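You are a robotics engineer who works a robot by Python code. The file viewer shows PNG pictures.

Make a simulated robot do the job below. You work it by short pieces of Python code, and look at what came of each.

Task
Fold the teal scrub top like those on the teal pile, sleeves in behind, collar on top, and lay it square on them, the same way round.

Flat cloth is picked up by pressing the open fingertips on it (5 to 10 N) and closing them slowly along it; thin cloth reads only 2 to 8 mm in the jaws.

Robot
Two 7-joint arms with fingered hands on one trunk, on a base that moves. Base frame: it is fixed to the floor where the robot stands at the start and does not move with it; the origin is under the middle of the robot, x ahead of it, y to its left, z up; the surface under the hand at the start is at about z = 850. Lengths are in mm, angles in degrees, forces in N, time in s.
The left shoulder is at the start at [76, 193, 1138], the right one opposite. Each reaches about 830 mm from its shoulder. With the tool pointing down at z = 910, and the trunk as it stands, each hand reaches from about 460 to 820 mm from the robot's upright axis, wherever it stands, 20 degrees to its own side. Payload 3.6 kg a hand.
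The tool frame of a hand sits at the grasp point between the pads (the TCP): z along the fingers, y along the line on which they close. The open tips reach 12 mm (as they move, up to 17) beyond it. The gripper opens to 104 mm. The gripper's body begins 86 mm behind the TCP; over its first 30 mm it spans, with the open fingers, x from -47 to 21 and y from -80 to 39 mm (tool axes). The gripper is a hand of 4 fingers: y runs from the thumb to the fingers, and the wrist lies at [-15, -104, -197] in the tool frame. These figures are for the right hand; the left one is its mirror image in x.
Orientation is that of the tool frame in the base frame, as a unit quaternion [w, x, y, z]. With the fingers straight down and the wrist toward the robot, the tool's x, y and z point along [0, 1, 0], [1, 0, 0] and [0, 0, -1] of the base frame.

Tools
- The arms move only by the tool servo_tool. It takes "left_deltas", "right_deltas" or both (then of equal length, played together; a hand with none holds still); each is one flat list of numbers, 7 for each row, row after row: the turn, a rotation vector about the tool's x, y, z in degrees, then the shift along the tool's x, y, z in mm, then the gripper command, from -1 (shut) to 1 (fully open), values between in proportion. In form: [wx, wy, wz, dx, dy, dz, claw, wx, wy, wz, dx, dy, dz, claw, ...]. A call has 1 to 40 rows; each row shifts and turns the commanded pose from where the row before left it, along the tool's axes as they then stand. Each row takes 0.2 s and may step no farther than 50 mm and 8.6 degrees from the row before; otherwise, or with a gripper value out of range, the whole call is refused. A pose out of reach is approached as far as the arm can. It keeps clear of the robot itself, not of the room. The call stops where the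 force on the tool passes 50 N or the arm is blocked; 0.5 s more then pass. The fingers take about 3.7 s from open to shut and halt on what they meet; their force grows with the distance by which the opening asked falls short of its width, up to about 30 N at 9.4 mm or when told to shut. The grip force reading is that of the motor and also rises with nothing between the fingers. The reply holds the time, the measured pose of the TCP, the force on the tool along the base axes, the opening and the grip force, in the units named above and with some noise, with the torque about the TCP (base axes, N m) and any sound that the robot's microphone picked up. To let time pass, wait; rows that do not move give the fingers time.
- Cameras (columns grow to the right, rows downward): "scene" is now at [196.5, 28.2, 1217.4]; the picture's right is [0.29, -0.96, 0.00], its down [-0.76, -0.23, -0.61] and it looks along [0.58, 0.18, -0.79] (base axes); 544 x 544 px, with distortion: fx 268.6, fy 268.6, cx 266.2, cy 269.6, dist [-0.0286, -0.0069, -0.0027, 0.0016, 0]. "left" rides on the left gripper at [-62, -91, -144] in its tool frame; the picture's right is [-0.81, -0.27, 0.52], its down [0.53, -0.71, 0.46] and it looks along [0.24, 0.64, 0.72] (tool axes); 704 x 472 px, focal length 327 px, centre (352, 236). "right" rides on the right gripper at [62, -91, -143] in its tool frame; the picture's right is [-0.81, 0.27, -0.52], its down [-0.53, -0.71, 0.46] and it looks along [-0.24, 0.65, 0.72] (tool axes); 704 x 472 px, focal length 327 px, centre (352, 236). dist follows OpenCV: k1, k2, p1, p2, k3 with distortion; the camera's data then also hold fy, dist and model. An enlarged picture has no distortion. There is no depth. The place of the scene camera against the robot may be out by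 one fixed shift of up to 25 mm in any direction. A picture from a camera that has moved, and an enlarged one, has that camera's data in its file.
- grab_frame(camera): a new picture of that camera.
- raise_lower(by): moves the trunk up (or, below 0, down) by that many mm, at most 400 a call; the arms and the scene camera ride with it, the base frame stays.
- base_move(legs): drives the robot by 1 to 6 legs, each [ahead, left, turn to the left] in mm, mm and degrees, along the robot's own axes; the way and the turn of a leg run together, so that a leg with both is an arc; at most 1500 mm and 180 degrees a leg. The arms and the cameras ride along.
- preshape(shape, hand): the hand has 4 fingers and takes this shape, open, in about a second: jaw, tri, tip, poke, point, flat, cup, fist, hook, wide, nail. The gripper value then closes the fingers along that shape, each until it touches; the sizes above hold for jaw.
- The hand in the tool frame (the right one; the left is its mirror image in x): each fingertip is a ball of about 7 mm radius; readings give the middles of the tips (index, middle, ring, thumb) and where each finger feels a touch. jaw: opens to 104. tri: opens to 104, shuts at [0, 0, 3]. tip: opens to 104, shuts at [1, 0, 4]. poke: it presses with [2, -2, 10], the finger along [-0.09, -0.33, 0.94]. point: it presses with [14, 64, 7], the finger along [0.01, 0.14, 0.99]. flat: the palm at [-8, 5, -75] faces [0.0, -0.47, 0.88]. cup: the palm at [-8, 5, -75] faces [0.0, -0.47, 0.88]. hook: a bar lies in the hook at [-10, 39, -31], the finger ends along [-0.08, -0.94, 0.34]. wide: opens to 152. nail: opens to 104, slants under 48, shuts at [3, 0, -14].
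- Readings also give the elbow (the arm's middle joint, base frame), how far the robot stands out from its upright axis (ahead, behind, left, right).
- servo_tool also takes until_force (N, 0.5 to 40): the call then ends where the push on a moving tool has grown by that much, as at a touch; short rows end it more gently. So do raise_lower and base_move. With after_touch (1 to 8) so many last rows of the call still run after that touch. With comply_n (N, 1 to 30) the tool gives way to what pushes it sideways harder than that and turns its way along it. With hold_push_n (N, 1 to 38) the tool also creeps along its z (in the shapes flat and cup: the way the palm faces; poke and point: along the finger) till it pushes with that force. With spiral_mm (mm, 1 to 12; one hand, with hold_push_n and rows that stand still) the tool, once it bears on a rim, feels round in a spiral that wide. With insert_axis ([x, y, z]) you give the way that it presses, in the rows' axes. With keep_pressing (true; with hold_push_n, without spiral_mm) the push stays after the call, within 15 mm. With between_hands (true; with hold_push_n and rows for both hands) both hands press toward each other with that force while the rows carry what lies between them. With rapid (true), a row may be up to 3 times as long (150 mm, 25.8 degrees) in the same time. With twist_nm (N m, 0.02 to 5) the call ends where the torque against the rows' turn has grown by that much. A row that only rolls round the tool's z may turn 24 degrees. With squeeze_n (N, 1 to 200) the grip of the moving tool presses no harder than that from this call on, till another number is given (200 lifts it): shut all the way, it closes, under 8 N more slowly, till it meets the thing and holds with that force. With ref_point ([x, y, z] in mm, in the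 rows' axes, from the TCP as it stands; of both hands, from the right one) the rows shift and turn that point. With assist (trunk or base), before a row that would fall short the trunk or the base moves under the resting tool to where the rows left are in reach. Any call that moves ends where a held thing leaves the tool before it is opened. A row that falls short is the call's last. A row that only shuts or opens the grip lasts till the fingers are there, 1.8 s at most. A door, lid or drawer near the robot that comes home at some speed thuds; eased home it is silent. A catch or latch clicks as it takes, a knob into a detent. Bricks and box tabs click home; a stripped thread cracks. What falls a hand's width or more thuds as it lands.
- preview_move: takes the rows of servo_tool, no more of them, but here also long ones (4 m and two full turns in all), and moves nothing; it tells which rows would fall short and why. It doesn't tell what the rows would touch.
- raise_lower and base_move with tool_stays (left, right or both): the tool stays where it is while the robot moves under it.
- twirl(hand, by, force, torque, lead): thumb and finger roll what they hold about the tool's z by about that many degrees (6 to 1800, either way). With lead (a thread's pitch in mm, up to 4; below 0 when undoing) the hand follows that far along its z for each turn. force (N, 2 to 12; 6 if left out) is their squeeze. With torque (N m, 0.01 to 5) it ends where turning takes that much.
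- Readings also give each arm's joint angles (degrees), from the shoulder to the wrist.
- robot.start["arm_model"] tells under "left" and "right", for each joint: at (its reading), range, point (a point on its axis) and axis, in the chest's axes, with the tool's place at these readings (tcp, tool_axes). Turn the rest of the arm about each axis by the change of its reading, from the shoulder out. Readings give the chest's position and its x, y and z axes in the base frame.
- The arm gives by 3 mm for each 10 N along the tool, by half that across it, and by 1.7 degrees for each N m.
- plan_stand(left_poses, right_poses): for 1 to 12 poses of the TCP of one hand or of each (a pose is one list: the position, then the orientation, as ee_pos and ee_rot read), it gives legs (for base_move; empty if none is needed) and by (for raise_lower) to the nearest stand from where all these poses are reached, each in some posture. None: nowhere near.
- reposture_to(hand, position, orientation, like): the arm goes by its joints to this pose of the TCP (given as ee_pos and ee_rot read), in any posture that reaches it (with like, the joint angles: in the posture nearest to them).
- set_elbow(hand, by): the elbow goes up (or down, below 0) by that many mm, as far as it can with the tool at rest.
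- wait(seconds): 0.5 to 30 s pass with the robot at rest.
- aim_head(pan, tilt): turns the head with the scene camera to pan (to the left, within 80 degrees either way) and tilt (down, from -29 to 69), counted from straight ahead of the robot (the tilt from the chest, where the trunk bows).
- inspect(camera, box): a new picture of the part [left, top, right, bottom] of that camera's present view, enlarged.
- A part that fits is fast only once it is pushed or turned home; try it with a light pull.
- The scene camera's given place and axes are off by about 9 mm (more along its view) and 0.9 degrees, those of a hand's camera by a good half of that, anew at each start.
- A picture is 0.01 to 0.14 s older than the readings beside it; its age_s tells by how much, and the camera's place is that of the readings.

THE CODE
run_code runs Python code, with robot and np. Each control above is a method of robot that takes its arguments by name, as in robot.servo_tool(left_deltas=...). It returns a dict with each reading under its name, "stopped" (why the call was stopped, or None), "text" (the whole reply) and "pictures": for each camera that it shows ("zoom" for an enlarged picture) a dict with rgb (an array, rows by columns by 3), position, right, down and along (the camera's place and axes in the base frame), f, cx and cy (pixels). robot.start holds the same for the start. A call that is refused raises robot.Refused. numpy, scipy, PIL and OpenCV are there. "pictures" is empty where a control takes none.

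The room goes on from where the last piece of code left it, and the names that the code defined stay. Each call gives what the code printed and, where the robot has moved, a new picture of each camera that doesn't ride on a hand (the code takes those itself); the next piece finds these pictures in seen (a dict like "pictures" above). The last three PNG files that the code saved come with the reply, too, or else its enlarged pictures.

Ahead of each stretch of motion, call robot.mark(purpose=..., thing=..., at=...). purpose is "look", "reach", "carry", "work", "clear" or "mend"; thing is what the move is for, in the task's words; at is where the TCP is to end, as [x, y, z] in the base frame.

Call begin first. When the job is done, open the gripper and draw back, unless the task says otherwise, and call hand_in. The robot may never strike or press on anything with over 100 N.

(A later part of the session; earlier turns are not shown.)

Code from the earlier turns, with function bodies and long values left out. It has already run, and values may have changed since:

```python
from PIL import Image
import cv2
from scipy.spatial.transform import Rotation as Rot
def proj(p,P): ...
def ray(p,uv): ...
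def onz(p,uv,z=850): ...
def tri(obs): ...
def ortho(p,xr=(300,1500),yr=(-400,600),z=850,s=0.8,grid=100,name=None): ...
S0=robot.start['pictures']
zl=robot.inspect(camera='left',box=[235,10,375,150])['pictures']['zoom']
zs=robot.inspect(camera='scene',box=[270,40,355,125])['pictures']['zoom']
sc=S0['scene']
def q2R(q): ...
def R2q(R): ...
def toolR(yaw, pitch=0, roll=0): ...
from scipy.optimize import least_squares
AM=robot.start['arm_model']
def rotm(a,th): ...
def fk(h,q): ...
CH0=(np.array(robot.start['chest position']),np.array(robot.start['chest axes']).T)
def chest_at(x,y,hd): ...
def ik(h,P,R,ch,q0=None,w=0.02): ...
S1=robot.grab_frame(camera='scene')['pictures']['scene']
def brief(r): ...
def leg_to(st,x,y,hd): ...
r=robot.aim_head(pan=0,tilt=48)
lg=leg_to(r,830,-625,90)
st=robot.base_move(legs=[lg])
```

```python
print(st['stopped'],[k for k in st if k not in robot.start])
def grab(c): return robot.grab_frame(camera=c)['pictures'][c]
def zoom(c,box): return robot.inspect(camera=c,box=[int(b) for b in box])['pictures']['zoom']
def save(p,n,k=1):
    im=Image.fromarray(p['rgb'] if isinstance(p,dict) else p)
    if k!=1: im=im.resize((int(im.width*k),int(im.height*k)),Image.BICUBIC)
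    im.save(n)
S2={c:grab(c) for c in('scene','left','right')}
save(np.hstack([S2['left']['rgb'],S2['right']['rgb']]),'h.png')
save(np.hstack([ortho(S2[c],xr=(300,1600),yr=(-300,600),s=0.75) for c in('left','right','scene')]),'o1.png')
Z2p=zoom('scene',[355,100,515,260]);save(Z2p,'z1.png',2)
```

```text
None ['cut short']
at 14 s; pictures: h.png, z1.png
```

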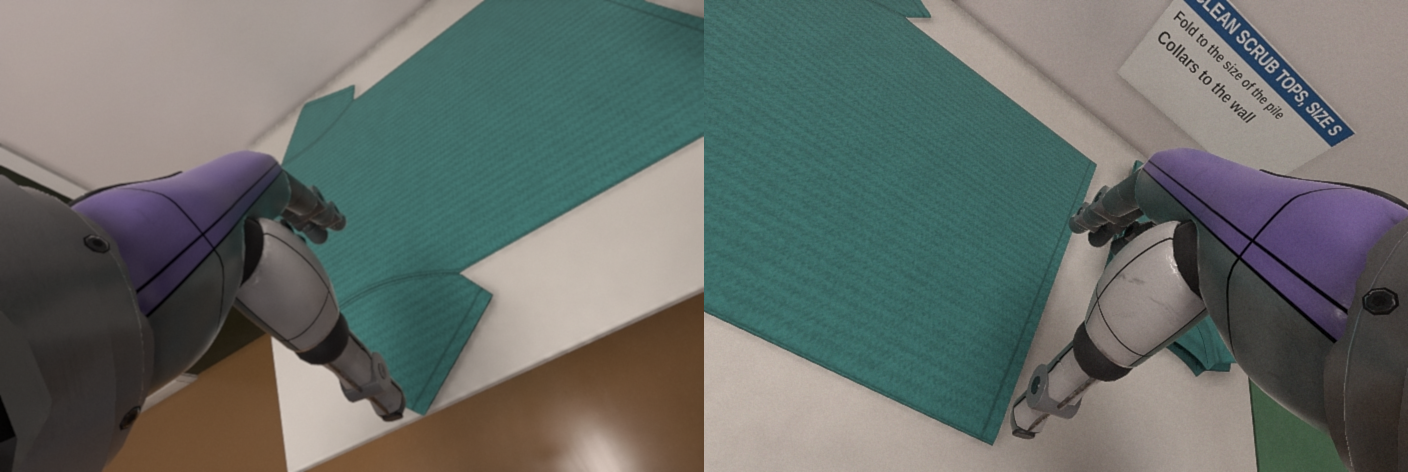

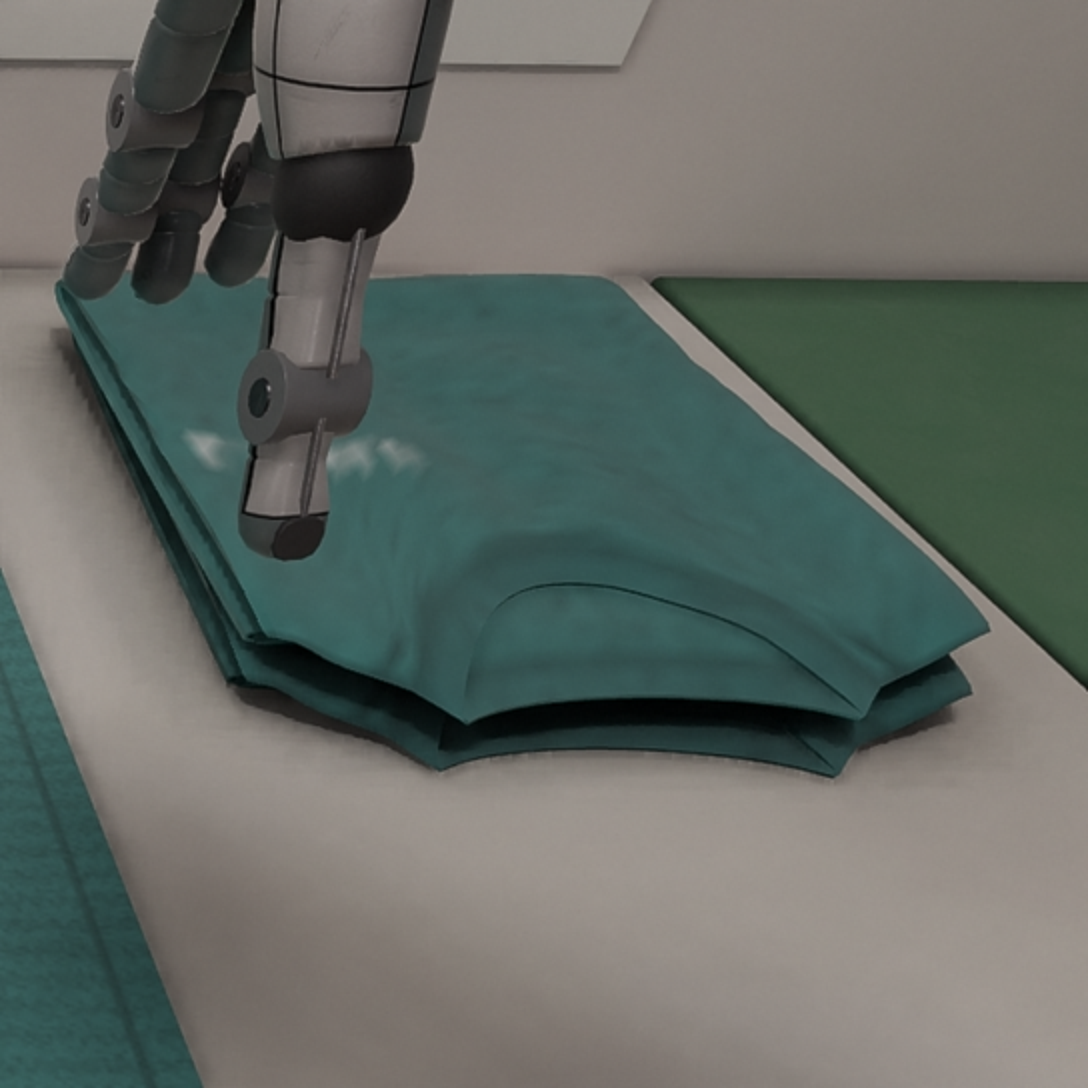

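View /workdir/runs/start0/o1.png

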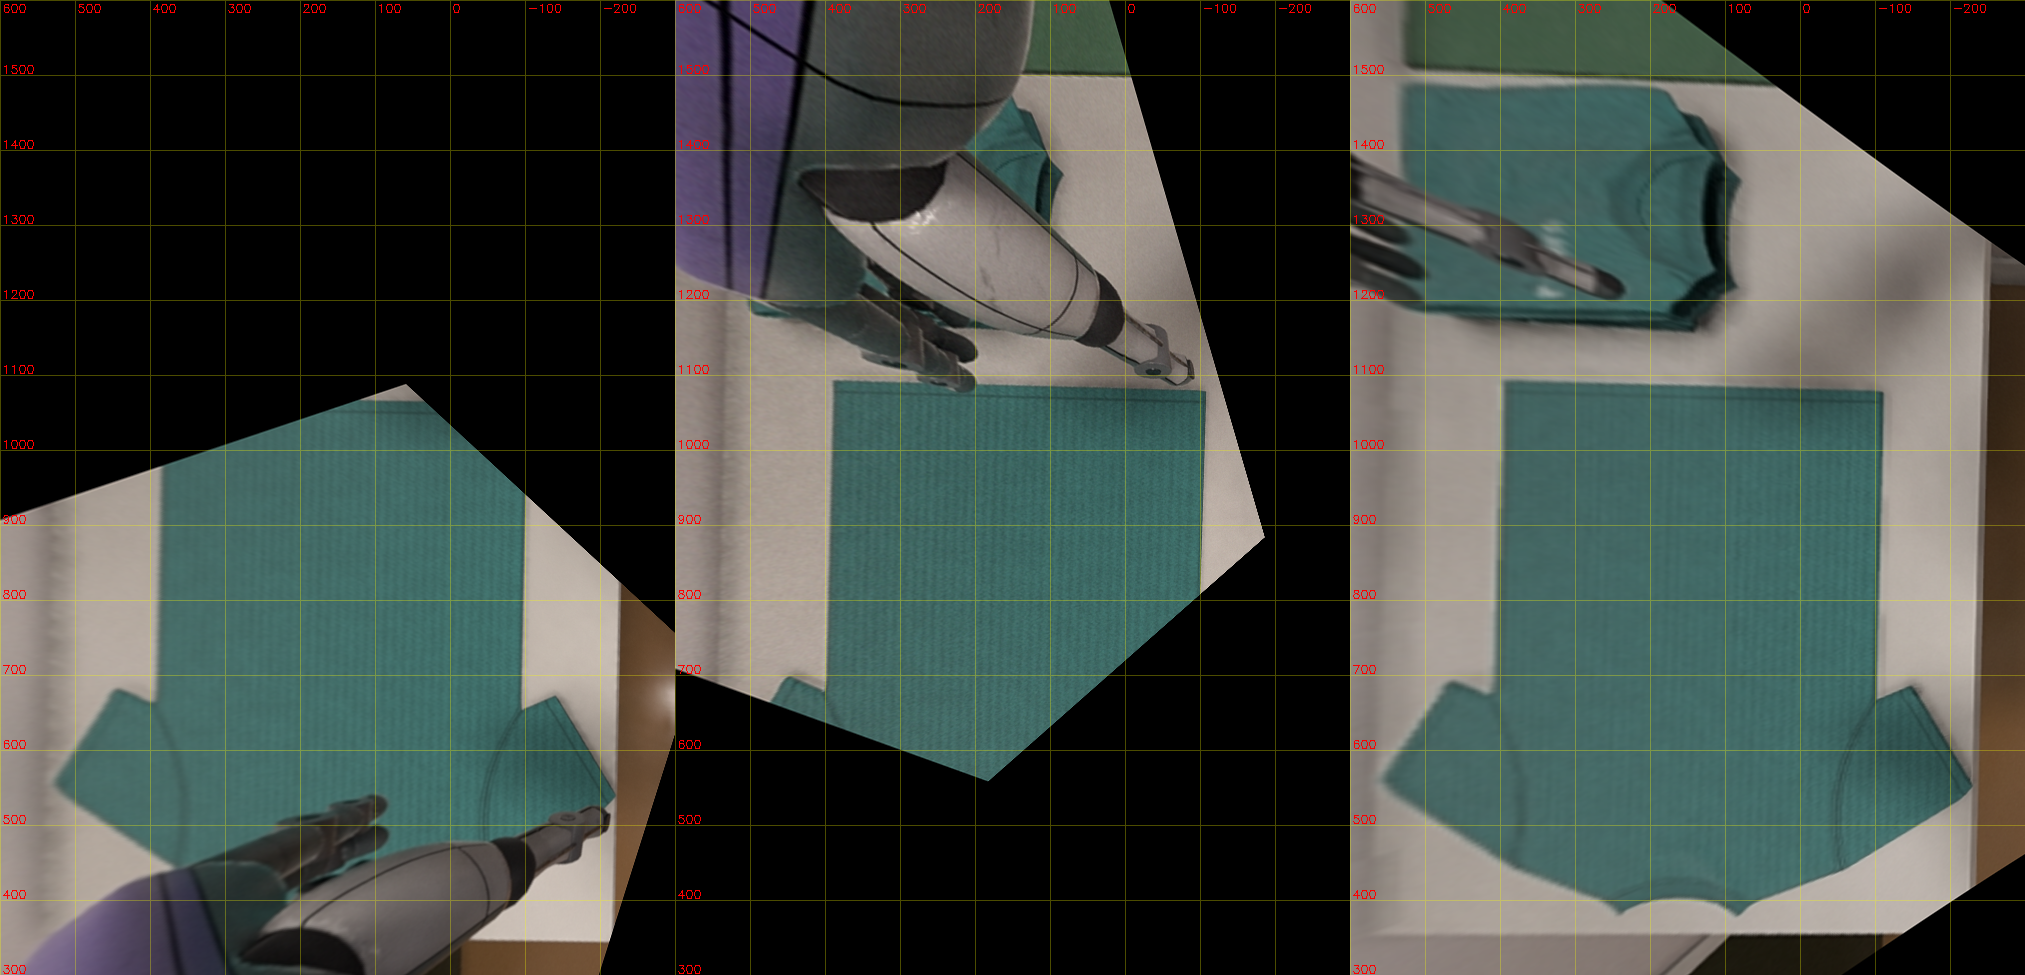

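```python
from scipy.ndimage import map_coordinates
LM={'A':(1078,-107),'B':(1090,392),'C':(660,-97),'D':(679,-145),'E':(543,-222),'F':(673,395),'G':(692,452),'H':(562,532),'Sn':(437,-50),'Sf':(446,365)}
nb={'A':('B','C'),'B':('A','F'),'C':('A','D'),'D':('C','E'),'E':('D','Sn'),'F':('B','G'),'G':('F','H'),'H':('G','Sf')}
def clothness(rgb):
    f=rgb.astype(float); return (f[...,0]-0.5*f[...,1]-0.0*f[...,2])
def edge_line(p,P,Q,t0,t1,z=853):
    P=np.array(P,float);Q=np.array(Q,float);L=np.linalg.norm(Q-P);d=(Q-P)/L;n=np.array([-d[1],d[0]])
    R_=p['rgb'][...,0].astype(float);G_=p['rgb'][...,1].astype(float)
    pts=[]
    for t in np.linspace(t0,min(t1,L-12),14):
        s=np.arange(-40,40,0.25);X=P+t*d+s[:,None]*n
        uv=proj(p,np.c_[X,np.full(len(s),z)])
        if np.isnan(uv).any() or uv.min()<0 or uv[:,0].max()>R_.shape[1]-1 or uv[:,1].max()>R_.shape[0]-1:
            ok=np.isfinite(uv).all(1)&(uv.min(1)>0)&(uv[:,0]<R_.shape[1]-1)&(uv[:,1]<R_.shape[0]-1)
            if ok.sum()<100: continue
            uv=uv[ok];X=X[ok];s=s[ok]
        r=map_coordinates(R_,uv[:,::-1].T,order=1);g=map_coordinates(G_,uv[:,::-1].T,order=1)
        c=(r/(g+1)<0.82).astype(int);k=np.where(np.diff(c)!=0)[0]
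        if len(k)==0: continue
        k=k[np.argmin(abs(s[k]))];pts.append(X[k])
    if len(pts)<7: return None
    pts=np.array(pts,np.float32);vx,vy,x0,y0=cv2.fitLine(pts,cv2.DIST_HUBER,0,0.01,0.01).ravel()
    res=(pts-[x0,y0])@np.array([-vy,vx])
    if np.median(abs(res))>1.2: return None
    return np.array([x0,y0]),np.array([vx,vy])
views={'s0':('scene',S0['scene']),'l0':('left',S0['left']),'r0':('right',S0['right']),'s1':('scene',S1),'s2':('scene',S2['scene']),'l2':('left',S2['left']),'r2':('right',S2['right'])}
OBS=[]
for vn,(c,p) in views.items():
    for k,(a,b) in nb.items():
        l1=edge_line(p,LM[k],LM[a],15,110);l2=edge_line(p,LM[k],LM[b],25 if k in'EH' else 15,110)
        if l1 is None or l2 is None: continue
        t=np.linalg.solve(np.c_[l1[1],-l2[1]],l2[0]-l1[0]);X=l1[0]+t[0]*l1[1]
        if np.linalg.norm(X-LM[k])>45: continue
        OBS.append((vn,k,proj(p,[X[0],X[1],853])));print(vn,k,np.round(X,1))
```

```text
s0 A [1085.4  -98.3]
s0 B [1109.5  396.1]
s0 C [655.9 -89.8]
s0 D [ 679.5 -139.5]
s0 E [ 538.3 -221.4]
s0 F [674.1 399.8]
s0 G [700.6 454.1]
s0 H [563.8 542.9]
l0 A [1066.2  -92.1]
l0 B [1077.7  386.9]
l0 C [655.8 -85.3]
l0 D [ 677.8 -135.2]
r0 A [1073.7 -113.6]
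r0 C [ 656.7 -102.9]
r0 D [ 677.5 -151.4]
r0 E [ 535.4 -235.4]
s1 C [663.5 -94. ]
s1 D [ 687.4 -142.7]
s1 E [ 545.4 -227.1]
s2 A [1076.5 -113.4]
s2 B [1089.1  383.5]
s2 C [ 667.1 -103.8]
s2 D [ 686.8 -151.8]
s2 E [ 549.5 -235.4]
s2 F [669.4 396.6]
s2 G [691.7 457.9]
s2 H [558.2 549.3]
l2 C [651.8 -95.7]
l2 D [ 672.1 -142.2]
l2 F [662.7 382.5]
l2 G [679.4 437.9]
l2 H [553.  521.7]
r2 A [1077.9 -108.1]
r2 B [1090.3  381.1]
r2 F [677.6 391.8]
at 14 s; pictures: none, as the robot has not moved
```

```python
CAL={c:np.zeros(6) for c in('scene','left','right')}
def fix(c,p,par=None):
    par=CAL[c] if par is None else par
    R=np.c_[p['right'],p['down'],p['along']]
    R2=R@Rot.from_rotvec(np.radians(par[3:])).as_matrix()
    q=dict(p);q['position']=p['position']+R@par[:3];q['right'],q['down'],q['along']=R2.T
    return q
def tipw(s,h,i): return np.array(s[h+'_ee_pos'])+q2R(s[h+'_ee_rot'])@np.array(s[h+'_fingertips'][i])
views['zp']=('scene',Z2p)
KN=[('zp',tipw(st,'right',3),(283/2,524/2),4),('zp',tipw(st,'right',1),(162/2,275/2),4),('zp',tipw(st,'right',0),(92/2,272/2),4),
    ('s0',tipw(robot.start,'left',3),(107,149),1.5),('s0',tipw(robot.start,'right',3),(509,165),1.5)]
names=list(nb)
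def bundle(OBS,KN,zs=4):
    def f(x):
        cal={c:x[6*i:6*i+6] for i,c in enumerate(CAL)};z=x[18];pts={k:np.r_[x[19+2*i:21+2*i],z] for i,k in enumerate(names)}
        pv={vn:fix(c,p,cal[c]) for vn,(c,p) in views.items()}
        e=[(proj(pv[vn],pts[k])-uv)/0.8 for vn,k,uv in OBS]+[(proj(pv[vn],X)-uv)/s for vn,X,uv,s in KN]
        e+=[cal['scene']/[12,12,15,.7,.7,.7],cal['left']/[4,4,6,.5,.5,.5],cal['right']/[4,4,6,.5,.5,.5],[(z-854)/zs]]
        return np.concatenate(e)
    x0=np.r_[np.zeros(18),853,np.concatenate([LM[k] for k in names])]
    s=least_squares(f,x0,loss='soft_l1');x=s.x
    for i,c in enumerate(CAL): CAL[c]=x[6*i:6*i+6];print(c,np.round(CAL[c],2))
    print('z',x[18],'rms',np.sqrt(np.mean(s.fun**2)));print(np.round(s.fun[2*len(OBS):2*len(OBS)+2*len(KN)],1))
    return {k:x[19+2*i:21+2*i] for i,k in enumerate(names)}
PT=bundle(OBS,KN)
for k in PT: print(k,np.round(PT[k],1))
zs0=zoom('scene',[355,100,515,260])
# pile points
pz=fix('scene',Z2p);pl=fix('left',zl);ps=fix('scene',zs)
for nm,a,b,c in [('top collar tip W',(470,722),(538,98),(828,695)),('top collar tip E',(864,718),(484,43),(886,503)),('low tip W',(440,770),(553,120),(819,779)),('low tip E',(836,776),(506,59),(900,586)),('top shoulder W',(256,637),(506,158),(654,723))]:
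    X,res=tri([(pz,np.array(a)/2),(pl,np.array(b)),(ps,np.array(c)/2)]);print(nm,np.round(X,1),res)
for nm,a,b in [('top shoulder E',(989,630),(432,38)),('rear W',(58,286),(186,418))]:
    X,res=tri([(pz,np.array(a)/2),(pl,np.array(b))]);print(nm,np.round(X,1),res)
```

```text
scene [-13.99  -9.28  -0.71  -0.74   1.24  -0.18]
left [ 9.02 -0.44 -1.69  0.5  -0.19 -0.48]
right [-1.44 -6.54  3.41  0.1  -0.4  -0.19]
z 853.9047012445703 rms 1.7724797579765483
[-1.8 -3.1 -1.8 -1.6 -1.4 -1.6  0.8  1.   7.4  3.2]
A [1073.2 -102.7]
B [1082.4  381.5]
C [661.3 -96.5]
D [ 682.  -144.3]
E [ 544.1 -228.2]
F [670.7 392.7]
G [690.6 445.2]
H [560.7 533.9]
top collar tip W [1225.7   90.3  870.1] [array([-0.6,  0. ]), array([-2.4, -1.7]), array([1.1, 4. ])]
top collar tip E [1374.5   92.6  870.7] [array([-0.2, -0.1]), array([-1. , -1.6]), array([-0.4,  3. ])]
low tip W [1223.2   88.3  850.8] [array([-0. , -0.6]), array([-1.5, -1.4]), array([0.6, 3.8])]
low tip E [1371.3   83.6  851.1] [array([-0.3,  0.1]), array([-1.1, -2.2]), array([-0.8,  3.2])]
top shoulder W [1158.3  132.2  880.1] [array([ 1.1, -1.8]), array([ 0.8, -4.7]), array([-4.7,  7.3])]
top shoulder E [1430.5  124.8  883.5] [array([-3.8,  4.4]), array([-3.1, -3.3])]
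rear W [1164.8  443.1  877.1] [array([-1.2,  2.3]), array([-2.5, -1.9])]
at 14 s; pictures: 036_zoom.png
```

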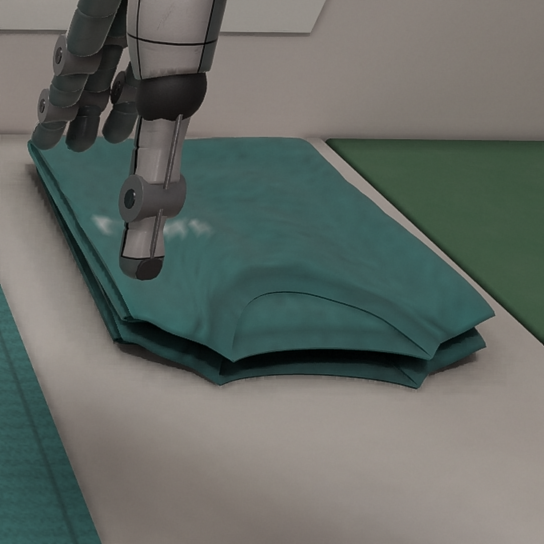

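```python
pv={vn:fix(c,p) for vn,(c,p) in views.items()}
for vn,k,uv in OBS: print(vn,k,np.round(proj(pv[vn],np.r_[PT[k],854])-uv,1),np.round(onz(pv[vn],uv,854)[:2]-PT[k],1))
def pose(s,h): return np.array(s[h+'_ee_pos'],float),q2R(s[h+'_ee_rot'])
def rows_from(P0,R0,path):
    out=[];P=np.array(P0,float);R=R0
    for Pn,Rn,g in path:
        w=np.degrees(Rot.from_matrix(R.T@Rn).as_rotvec());d=R.T@(np.array(Pn,float)-P)
        out+=[float(v) for v in w]+[float(v) for v in d]+[float(g)];P=np.array(Pn,float);R=Rn
    return out
def slerp(R0,R1,t): return R0@Rot.from_rotvec(t*Rot.from_matrix(R0.T@R1).as_rotvec()).as_matrix()
def ease(t): return 0.5*t+0.5*(3*t*t-2*t**3)
def line(P0,R0,P1,R1,n,g,via=None,g0=None):
    out=[];P0=np.array(P0,float);P1=np.array(P1,float)
    for i in range(1,n+1):
        t=ease(i/n)
        P=P0+(P1-P0)*t if via is None else (1-t)**2*P0+2*t*(1-t)*np.array(via,float)+t*t*P1
        out.append((P,slerp(R0,R1,t),g if g0 is None else g0+(g-g0)*i/n))
    return out
def G(gap): return gap/52.0-1
PL,RL=pose(st,'left');PR,RR=pose(st,'right')
tl=line(PL,RL,[553,-183,900],toolR(89),10,G(44));tr=line(PR,RR,[1043,-68,900],toolR(89),10,G(40))
tl2=tl+line(tl[-1][0],tl[-1][1],[553,-183,860],toolR(89),2,0);tr2=tr+line(tr[-1][0],tr[-1][1],[1043,-68,860],toolR(89),2,0)
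print(robot.preview_move(left_deltas=rows_from(PL,RL,tl2),right_deltas=rows_from(PR,RR,tr2))['text'])
```

```text
s0 A [0.5 2.5] [16.   1.4]
s0 B [0.1 1.3] [9.5 3.8]
s0 C [3.7 0.6] [-0.6  7.4]
s0 D [2.1 1.5] [3.3 4.1]
s0 E [2.6 0.4] [-0.5  4.5]
s0 F [1.4 0.2] [-0.3  3.3]
s0 G [-0.   1.2] [4.6 2.5]
s0 H [0.3 0.2] [0.4 1. ]
l0 A [0.7 0.8] [ 4.5 -0.8]
l0 B [-0.2  0.3] [ 0.6 -0.9]
l0 C [-0.7 -1.9] [-3.3  1.6]
l0 D [-1.5  0. ] [-1.3 -0.8]
r0 A [-1.  -0.4] [ 0.9 -2. ]
r0 C [-0.3 -0.2] [-0.1 -0.4]
r0 D [-0.5 -0.1] [ 0.2 -0.6]
r0 E [-0.  -3.5] [-2.6 -1.2]
s1 C [-0.   0.4] [ 0.8 -0.4]
s1 D [0.3 0.7] [ 2.3 -0.7]
s1 E [1.4 0.5] [3.1 0.6]
s2 A [-3.2 -2.8] [ 3.8 -6.9]
s2 B [-3. -0.] [9.3 0.1]
s2 C [-1.2 -2. ] [ 3.4 -5. ]
s2 D [-0.2 -2. ] [ 1.3 -4.4]
s2 E [-0.5 -1.8] [ 2.2 -3.1]
s2 F [-1.2 -1.4] [ 5.  -9.6]
s2 G [-2.3 -0.5] [ 7.8 -3.3]
s2 H [-2.6 -1.2] [10.6 -9.7]
l2 C [0.2 0.3] [-0.   0.4]
l2 D [1.2 1.2] [-0.4  1.9]
l2 F [-0.5 -0.8] [-0.1 -3.9]
l2 G [ 1.3 -0.8] [-3.4  0.9]
l2 H [ 0.2 -0.9] [-1.5 -3.1]
r2 A [0.7 1.3] [-1.2  0.7]
r2 B [0.7 0.9] [-1.9  1.1]
r2 F [ 0.2 -0. ] [-0.1 -0.3]
every row is in reach
left fingertips at the last pose, as now bent (base frame): [[560.0, -125.0, 857.0], [543.0, -124.0, 856.0], [526.0, -123.0, 860.0], [552.0, -242.0, 858.0]]
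right fingertips at the last pose, as now bent (base frame): [[1038.0, -10.0, 857.0], [1055.0, -9.0, 856.0], [1072.0, -10.0, 860.0], [1042.0, -127.0, 858.0]]
at 14 s; pictures: scene
```

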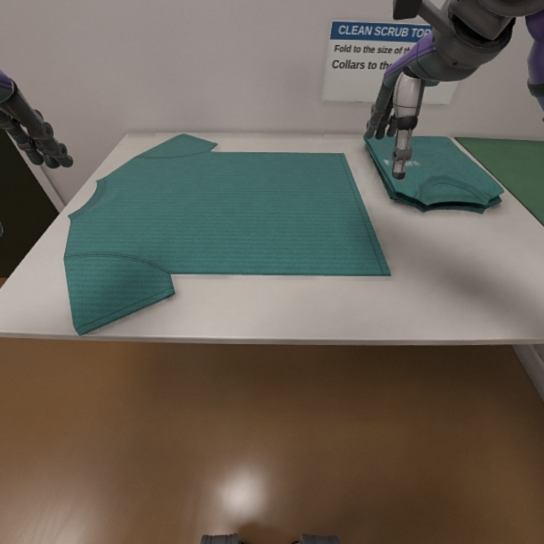

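```python
LOG=[]
def go(L=None,Rr=None,**kw):
    global st
    a={}
    if L is not None: a['left_deltas']=rows_from(*pose(st,'left'),L)
    if Rr is not None: a['right_deltas']=rows_from(*pose(st,'right'),Rr)
    st=robot.servo_tool(**a,**kw);LOG.append(st);return st
robot.mark(purpose='reach',thing='near sleeve and hem corner of the teal scrub top',at=[553,-183,860])
tl=line(PL,RL,[553,-183,895],toolR(89),12,G(46));tr=line(PR,RR,[1043,-70,895],toolR(89),12,G(38))
go(tl,tr);brief(st)
S3={c:grab(c) for c in('scene','left','right')}
def marktips(c,p,s,z=853):
    q=fix(c,p);im=p['rgb'].copy()
    for h in('left','right'):
        for i in range(4):
            X=tipw(s,h,i)
            for Y,col in((X,(255,0,0)),(np.r_[X[:2],z],(255,255,0))):
                uv=proj(q,Y)
                if np.isfinite(uv).all() and abs(uv).max()<3000: cv2.circle(im,(int(round(uv[0])),int(round(uv[1]))),2,col,-1)
    return im
save(np.hstack([marktips('left',S3['left'],st),marktips('right',S3['right'],st)]),'h.png',1.4)
```

```text
stopped : None
t : 16.8
left_ee_pos : [553.3, -183.0, 895.0]
left_ee_rot : [0.001, 0.011, 1.0, -0.001]
left_force : [0.0, 0.1, -0.3]
left_finger_gap : 45.6
left_grasp_force : 0.0
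left_fingertips : [[-6.1, 30.4, 3.8], [11.2, 30.3, 3.9], [27.6, 30.8, 0.6], [0.1, -31.1, 3.0]]
left_joint angles : [91.6, 84.1, -69.7, 131.5, 52.7, -61.8, 55.3]
right_ee_pos : [1043.8, -69.9, 894.6]
right_ee_rot : [0.0, 0.01, 1.0, 0.0]
right_force : [-0.3, -0.3, 0.1]
right_finger_gap : 39.2
right_grasp_force : 0.0
right_fingertips : [[6.1, 25.4, 5.2], [-11.1, 26.4, 3.5], [-26.7, 26.4, -0.4], [-0.2, -26.4, 3.3]]
right_joint angles : [91.5, 50.9, -61.3, 109.4, -134.6, 78.1, -126.7]
robot x, y, heading : [839.8, -638.8, 89.0]
chest position : [841.6, -581.0, 1147.6]
trunk travel left (down, up) : [-371.0, 165.0]
* left joints allow a turn about the tool's z of : [220.0, -110.0]
* right joints allow a turn about the tool's z of : [310.0, -30.0]
at 17 s; pictures: scene, h.png
```

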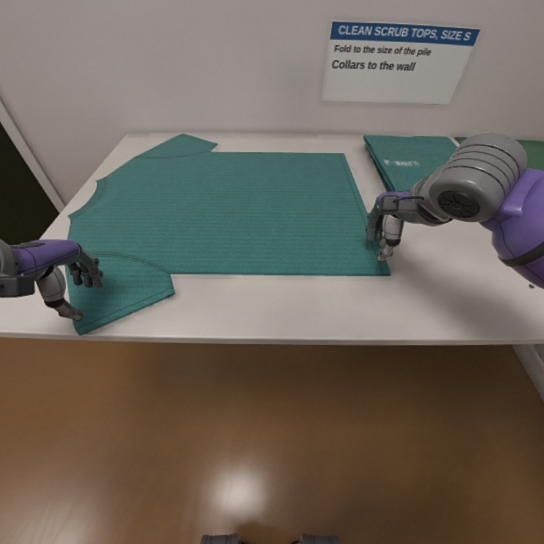

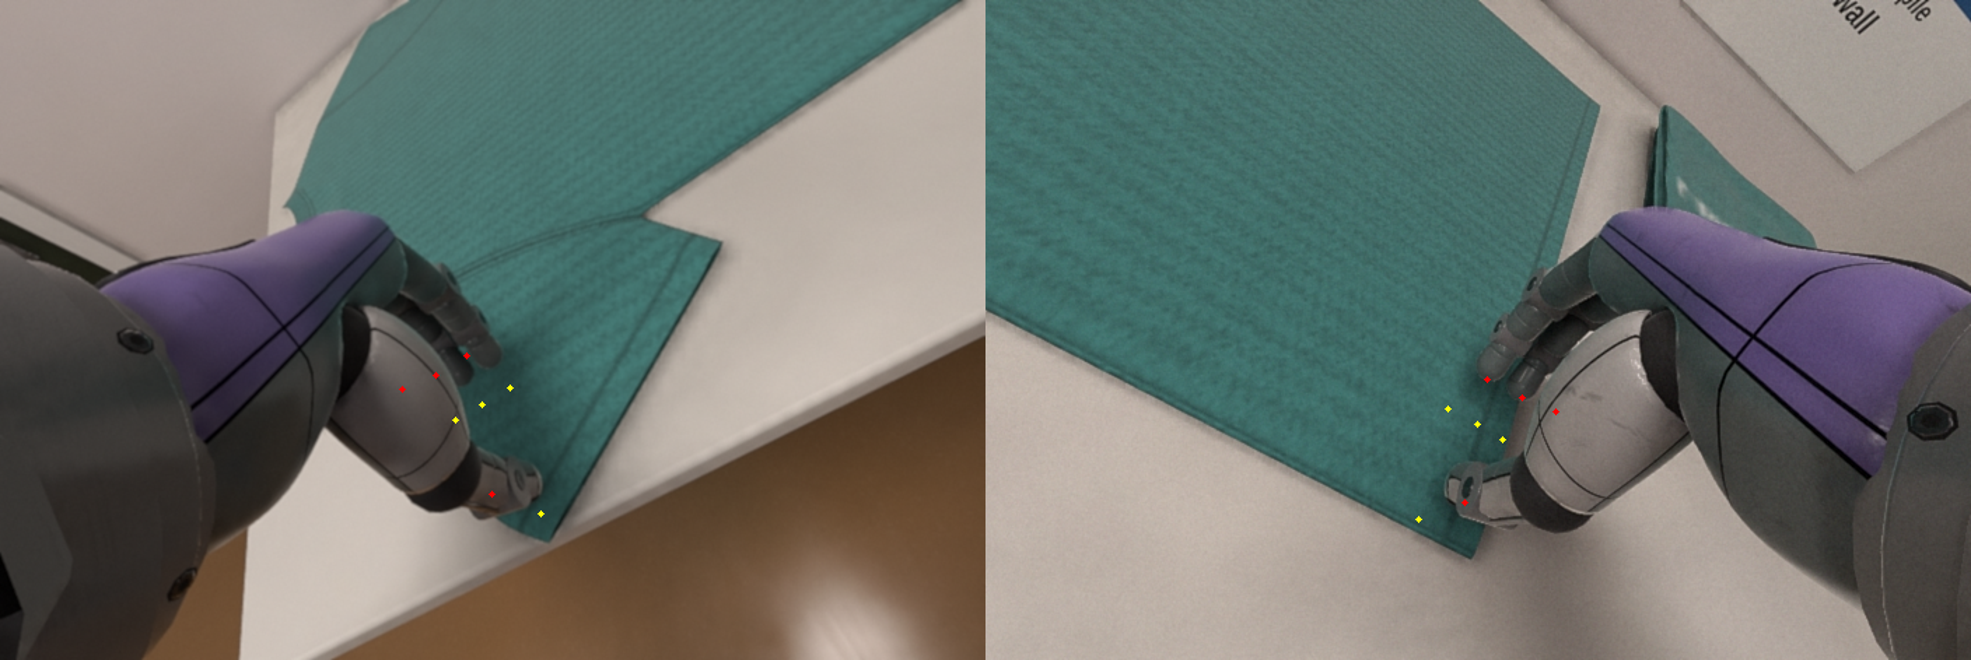

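```python
ZL3=zoom('left',[290,200,430,400]);ZR3=zoom('right',[290,215,430,415]);ZS3a=zoom('scene',[40,250,130,340]);ZS3b=zoom('scene',[345,195,435,285])
def raw(c,p,s,h):
    im=p['rgb'].copy()
    for i in range(4):
        X=tipw(s,h,i);uv=proj(p,X);rr=p['f']*7/np.linalg.norm(X-p['position'])
        cv2.circle(im,(int(uv[0]),int(uv[1])),int(rr),(255,0,0),1);print(c,h,i,np.round(uv,1),round(rr,1))
    return im
save(np.hstack([raw('left',ZL3,st,'left'),raw('right',ZR3,st,'right')]),'z1.png')
save(np.hstack([raw('scene',ZS3a,st,'left'),raw('scene',ZS3b,st,'right')]),'z2.png')
a=raw('left',S2['left'],robot.start|{k:v for k,v in zip(['left_ee_pos','left_ee_rot'],[list(PL),R2q(RL)])},'left')
b=raw('right',S2['right'],robot.start|{k:v for k,v in zip(['right_ee_pos','right_ee_rot'],[list(PR),R2q(RR)])},'right')
save(np.hstack([a[180:460,270:440],b[180:460,270:440]]),'z3.png',4)
ST3=st
```

```text
left left 0 [321.  118.7] 27.2
left left 1 [268.1 153.5] 26.5
left left 2 [211.6 178.8] 25.9
left left 3 [373.3 353.4] 31.9
right right 0 [337.2 104.7] 27.4
right right 1 [395.2 133.3] 26.7
right right 2 [451.  157.9] 26.2
right right 3 [299.6 301.9] 31.3
scene left 0 [320.  185.1] 20.4
scene left 1 [260.1 185.1] 20.0
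scene left 2 [197.8 176. ] 19.7
scene left 3 [186.8 365.6] 21.4
scene right 0 [127.  246.1] 20.3
scene right 1 [181.5 240.3] 20.1
scene right 2 [234.4 231.2] 20.0
scene right 3 [191.8 355.6] 21.7
left left 0 [334.1 219. ] 10.6
left left 1 [315.3 232.1] 10.3
left left 2 [291.6 241.7] 10.1
left left 3 [389.8 410. ] 14.3
right right 0 [368.8 220.9] 10.6
right right 1 [388.6 233.7] 10.2
right right 2 [411.5 245.9] 10.1
right right 3 [316.4 410.3] 14.2
at 17 s; pictures: z1.png, z2.png, z3.png
```

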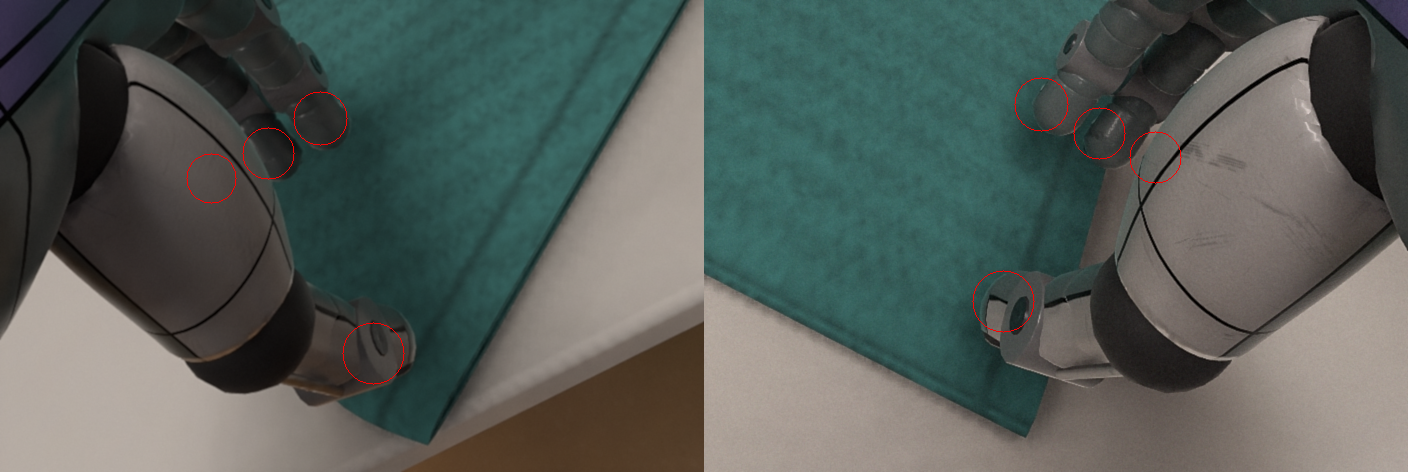

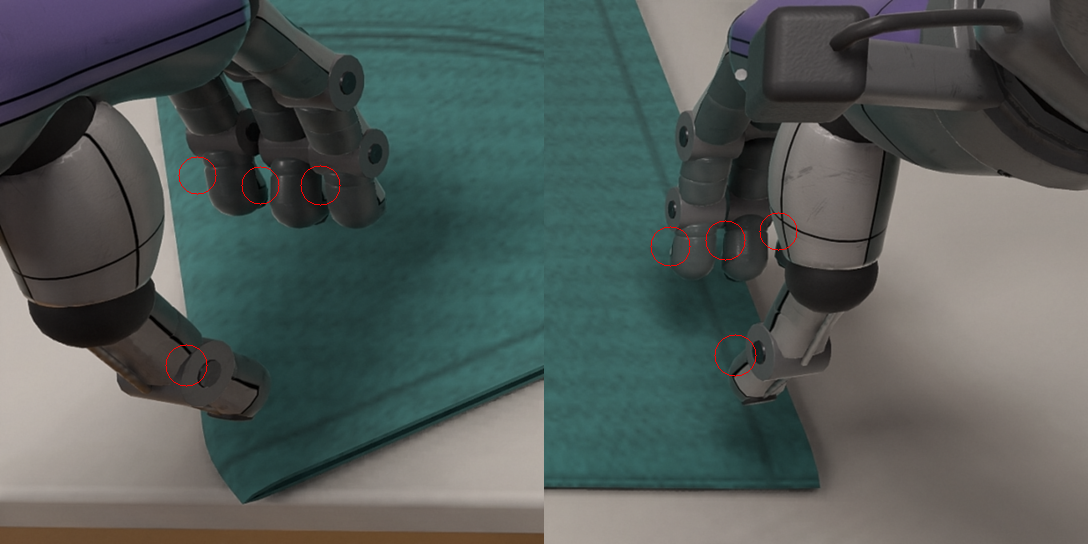

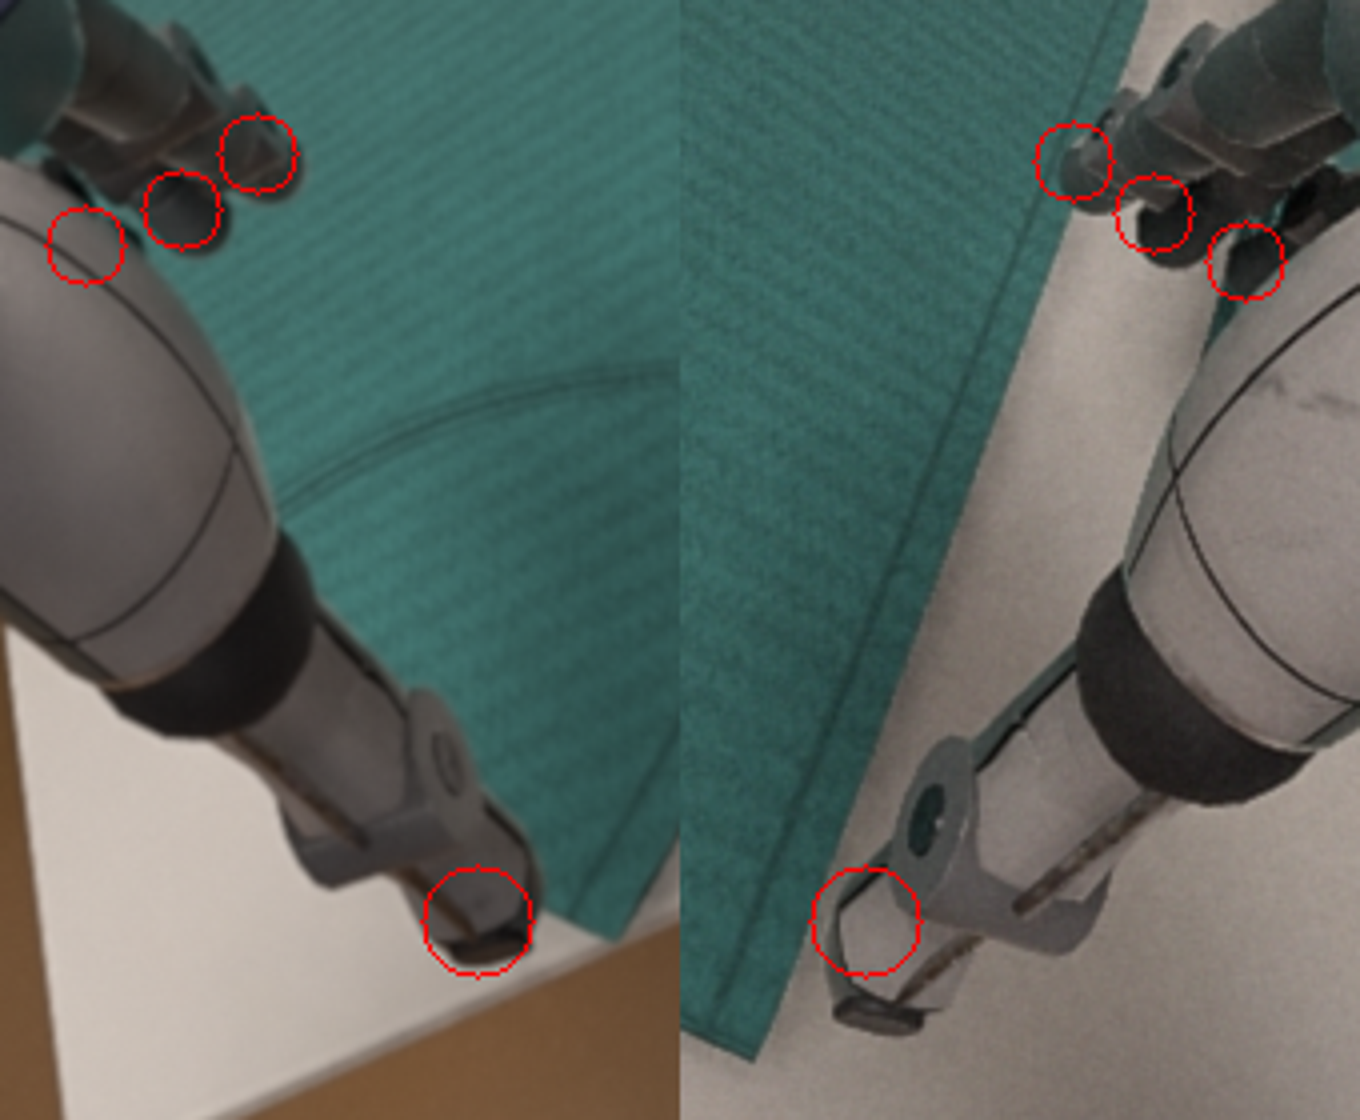

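```python
views.update({'zl3':('left',ZL3),'zr3':('right',ZR3),'zsa':('scene',ZS3a),'zsb':('scene',ZS3b),'l3':('left',S3['left']),'r3':('right',S3['right'])})
KN=KN[:3]+[('zl3',tipw(ST3,'left',i),uv,4) for i,uv in((0,(324,126)),(1,(274,153)),(3,(385,348)))]+[('zr3',tipw(ST3,'right',i),uv,4) for i,uv in((0,(352,110)),(1,(410,142)),(3,(305,316)))]\
 +[('zsa',tipw(ST3,'left',i),uv,4) for i,uv in((0,(357,205)),(1,(297,203)),(2,(233,192)),(3,(240,393)))]+[('zsb',tipw(ST3,'right',i),uv,4) for i,uv in((0,(148,257)),(1,(201,258)),(3,(214,380)))]
OBS2=OBS+[('l3','D',np.array([722,242])/1.4),('l3','C',np.array([643,214])/1.4),('zr3','A',np.array([1030-704,435])),('r3','B',np.array([1600-986,104])/1.4)]
def shiftview(p,o):
    Rz=Rot.from_euler('z',o[2],degrees=True).as_matrix();q=dict(p)
    q['position']=Rz@p['position']+[o[0],o[1],0]
    for k in('right','down','along'): q[k]=Rz@p[k]
    return q
def bundle2(OBS,KN,zs=3):
    def f(x):
        cal={c:x[6*i:6*i+6] for i,c in enumerate(CAL)};z=x[18];pts={k:np.r_[x[19+2*i:21+2*i],z] for i,k in enumerate(names)};o=x[-3:]
        pv={vn:fix(c,p,cal[c]) for vn,(c,p) in views.items()}
        for vn in('s0','l0','r0','s1'): pv[vn]=shiftview(pv[vn],o)
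        e=[(proj(pv[vn],pts[k])-uv)/(3 if vn[0]=='z' else 0.8) for vn,k,uv in OBS]+[(proj(pv[vn],X)-uv)/s for vn,X,uv,s in KN]
        e+=[cal['scene']/[12,12,15,.7,.7,.7],cal['left']/[3,3,4,.4,.4,.4],cal['right']/[3,3,4,.4,.4,.4],[(z-854)/zs],o/[20,20,1.5]]
        return np.concatenate(e)
    x0=np.r_[np.zeros(18),853,np.concatenate([LM[k] for k in names]),0,0,0]
    s=least_squares(f,x0,loss='soft_l1');x=s.x
    for i,c in enumerate(CAL): CAL[c]=x[6*i:6*i+6];print(c,np.round(CAL[c],2))
    print('z',x[18],'off',x[-3:],'rms',np.sqrt(np.mean(s.fun**2)));print(np.round(s.fun[:2*len(OBS)+2*len(KN)],1))
    return {k:x[19+2*i:21+2*i] for i,k in enumerate(names)},x[-3:]
PT,OFF0=bundle2(OBS2,KN)
for k in PT: print(k,np.round(PT[k],1))
save(np.hstack([marktips('left',S3['left'],st,855),marktips('right',S3['right'],st,855)]),'h.png',1.4)
```

```text
scene [-2.207e+01 -1.097e+01 -5.250e+00 -7.700e-01  1.420e+00  2.000e-02]
left [-1.32 -0.87 -9.4   0.28 -0.01 -0.05]
right [-1.41  0.67  2.92  0.97 -0.46  0.22]
z 855.9046855439567 off [-5.75779565 -4.26367715  0.07132904] rms 1.7671909482592916
[ 1.2  2.7  0.2  1.2  6.5  0.5  3.6  2.3  4.6  0.4  1.1 -0.1  0.   1.2
  0.4  0.1  0.4  0.2  0.2  0.4 -0.5 -3.2 -1.8  1.1 -0.9 -0.2  0.  -2.3
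 -1.9 -0.8 -0.3 -2.8  4.8  2.   4.8  3.4  6.7  2.7 -1.6 -2.9 -3.  -0.3
 -0.7 -0.8 -0.5 -1.5 -0.2 -0.4 -1.4 -2.2 -2.7 -0.7 -3.3 -1.5  2.6  1.5
  0.9  2.2 -1.  -1.1  1.3 -0.9  0.1 -0.9  0.5  3.6  1.   0.6 -0.   0.4
  0.5  0.2 -5.3 -0.9  0.2 -0.5  0.1 -0.1  0.7 -1.3  0.2  0.2  0.7  0.2
  0.6 -0.5  0.5  1.1 -2.  -0.3 -0.7  1.5 -0.4  0.7  1.9  0.5 -0.  -0.4
 -0.3  0.2 -0.1  0.7 -1.9 -1.2 -1.   1.2 -0.9 -0.4 -0.7 -2. ]
A [1071.5 -104.9]
B [1081.6  384.3]
C [655.7 -99. ]
D [ 674.4 -145.6]
E [ 536.7 -230.1]
F [665.8 398. ]
G [686.3 449.5]
H [555.3 538.9]
at 17 s; pictures: h.png
```

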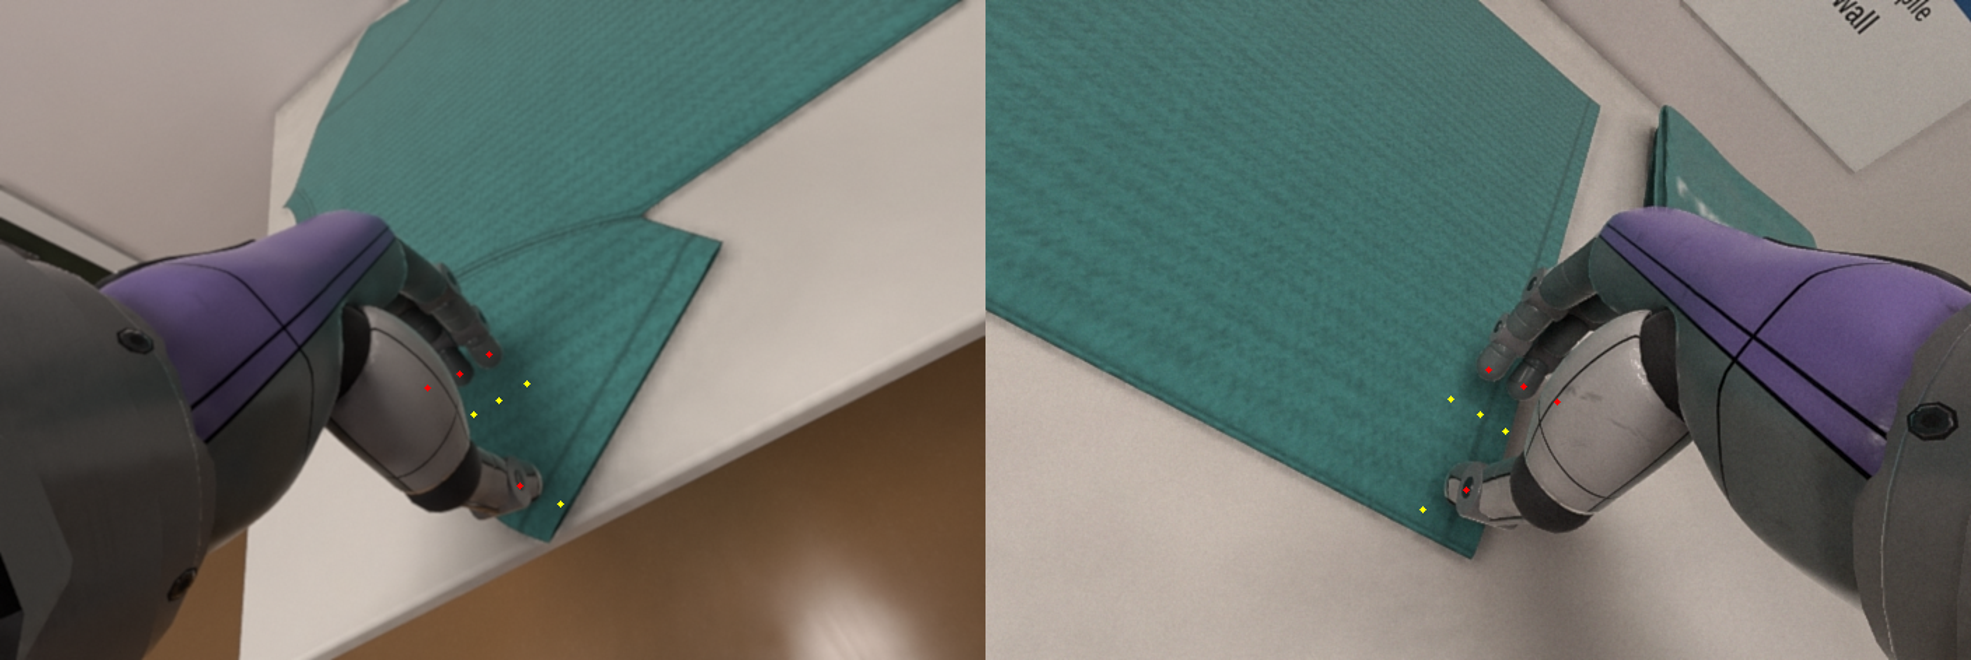

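```python
PL,RL=pose(st,'left');PR,RR=pose(st,'right')
go(line(PL,RL,[547,-183,872],toolR(89),3,G(46)),line(PR,RR,[1042,-71,872],toolR(89),3,G(38)))
print(st['left_ee_pos'],st['left_force'],st['right_ee_pos'],st['right_force'])
def still(g,n): return [0,0,0,0,0,0,float(g)]*n
st=robot.servo_tool(left_deltas=still(G(46),7),right_deltas=still(G(38),7),hold_push_n=7)
print(st['text'])
a=zoom('left',[290,200,430,400]);b=zoom('right',[290,215,430,415])
save(np.hstack([a['rgb'],b['rgb']]),'z1.png')
```

```text
[546.9, -182.7, 872.3] [-0.2, 0.0, -0.3] [1041.7, -71.2, 871.9] [-0.2, 0.0, 0.1]
t: 19.7
left_ee_pos: [547.3, -183.1, 863.5]
left_ee_rot: [0.001, 0.005, 1.0, 0.002]
left_force: [-0.6, -0.8, 6.3]
left_mean force: [-0.17, -0.28, 4.38]
left_wrist_torque: [-0.01, -0.04, -0.01]
left_finger_gap: 45.2
left_grasp_force: 0.0
left_shape: jaw
left_fingertips: [[-6.1, 30.4, 3.8], [11.2, 30.3, 3.9], [27.6, 30.8, 0.6], [0.1, -31.1, 3.0]]
left_joint angles: [87.3, 83.7, -71.9, 129.7, 46.5, -57.5, 58.1]
left_elbow: [343.0, -501.0, 1112.0]
right_ee_pos: [1041.7, -70.7, 863.1]
right_ee_rot: [0.0, 0.01, 1.0, 0.004]
right_force: [0.0, -0.4, 9.5]
right_mean force: [-0.12, -0.05, 4.19]
right_wrist_torque: [-0.05, -0.01, 0.0]
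right_finger_gap: 35.2
right_grasp_force: 0.0
right_shape: jaw
right_fingertips: [[6.3, 24.6, 3.8], [-11.1, 26.4, 3.5], [-26.7, 26.4, -0.4], [-0.2, -26.4, 3.3]]
right_joint angles: [88.0, 50.5, -62.9, 108.5, -138.6, 74.4, -125.3]
right_elbow: [1261.0, -377.0, 1032.0]
left joints allow a turn about the tool's z of: [210.0, -120.0]
right joints allow a turn about the tool's z of: [170.0, -30.0]
trunk travel left (down, up): [-371.0, 165.0]
robot x, y, heading: [839.8, -638.8, 89.0]
stands out: [630.0, 270.0, 570.0, 490.0]
chest position: [841.6, -582.2, 1147.7]
chest axes: [[0.0107, 0.8634, -0.5044], [-0.9999, 0.0124, 0.0], [0.0062, 0.5044, 0.8634]]
head pan, tilt: [0.1, 47.9]
at 20 s; pictures: scene, z1.png
```

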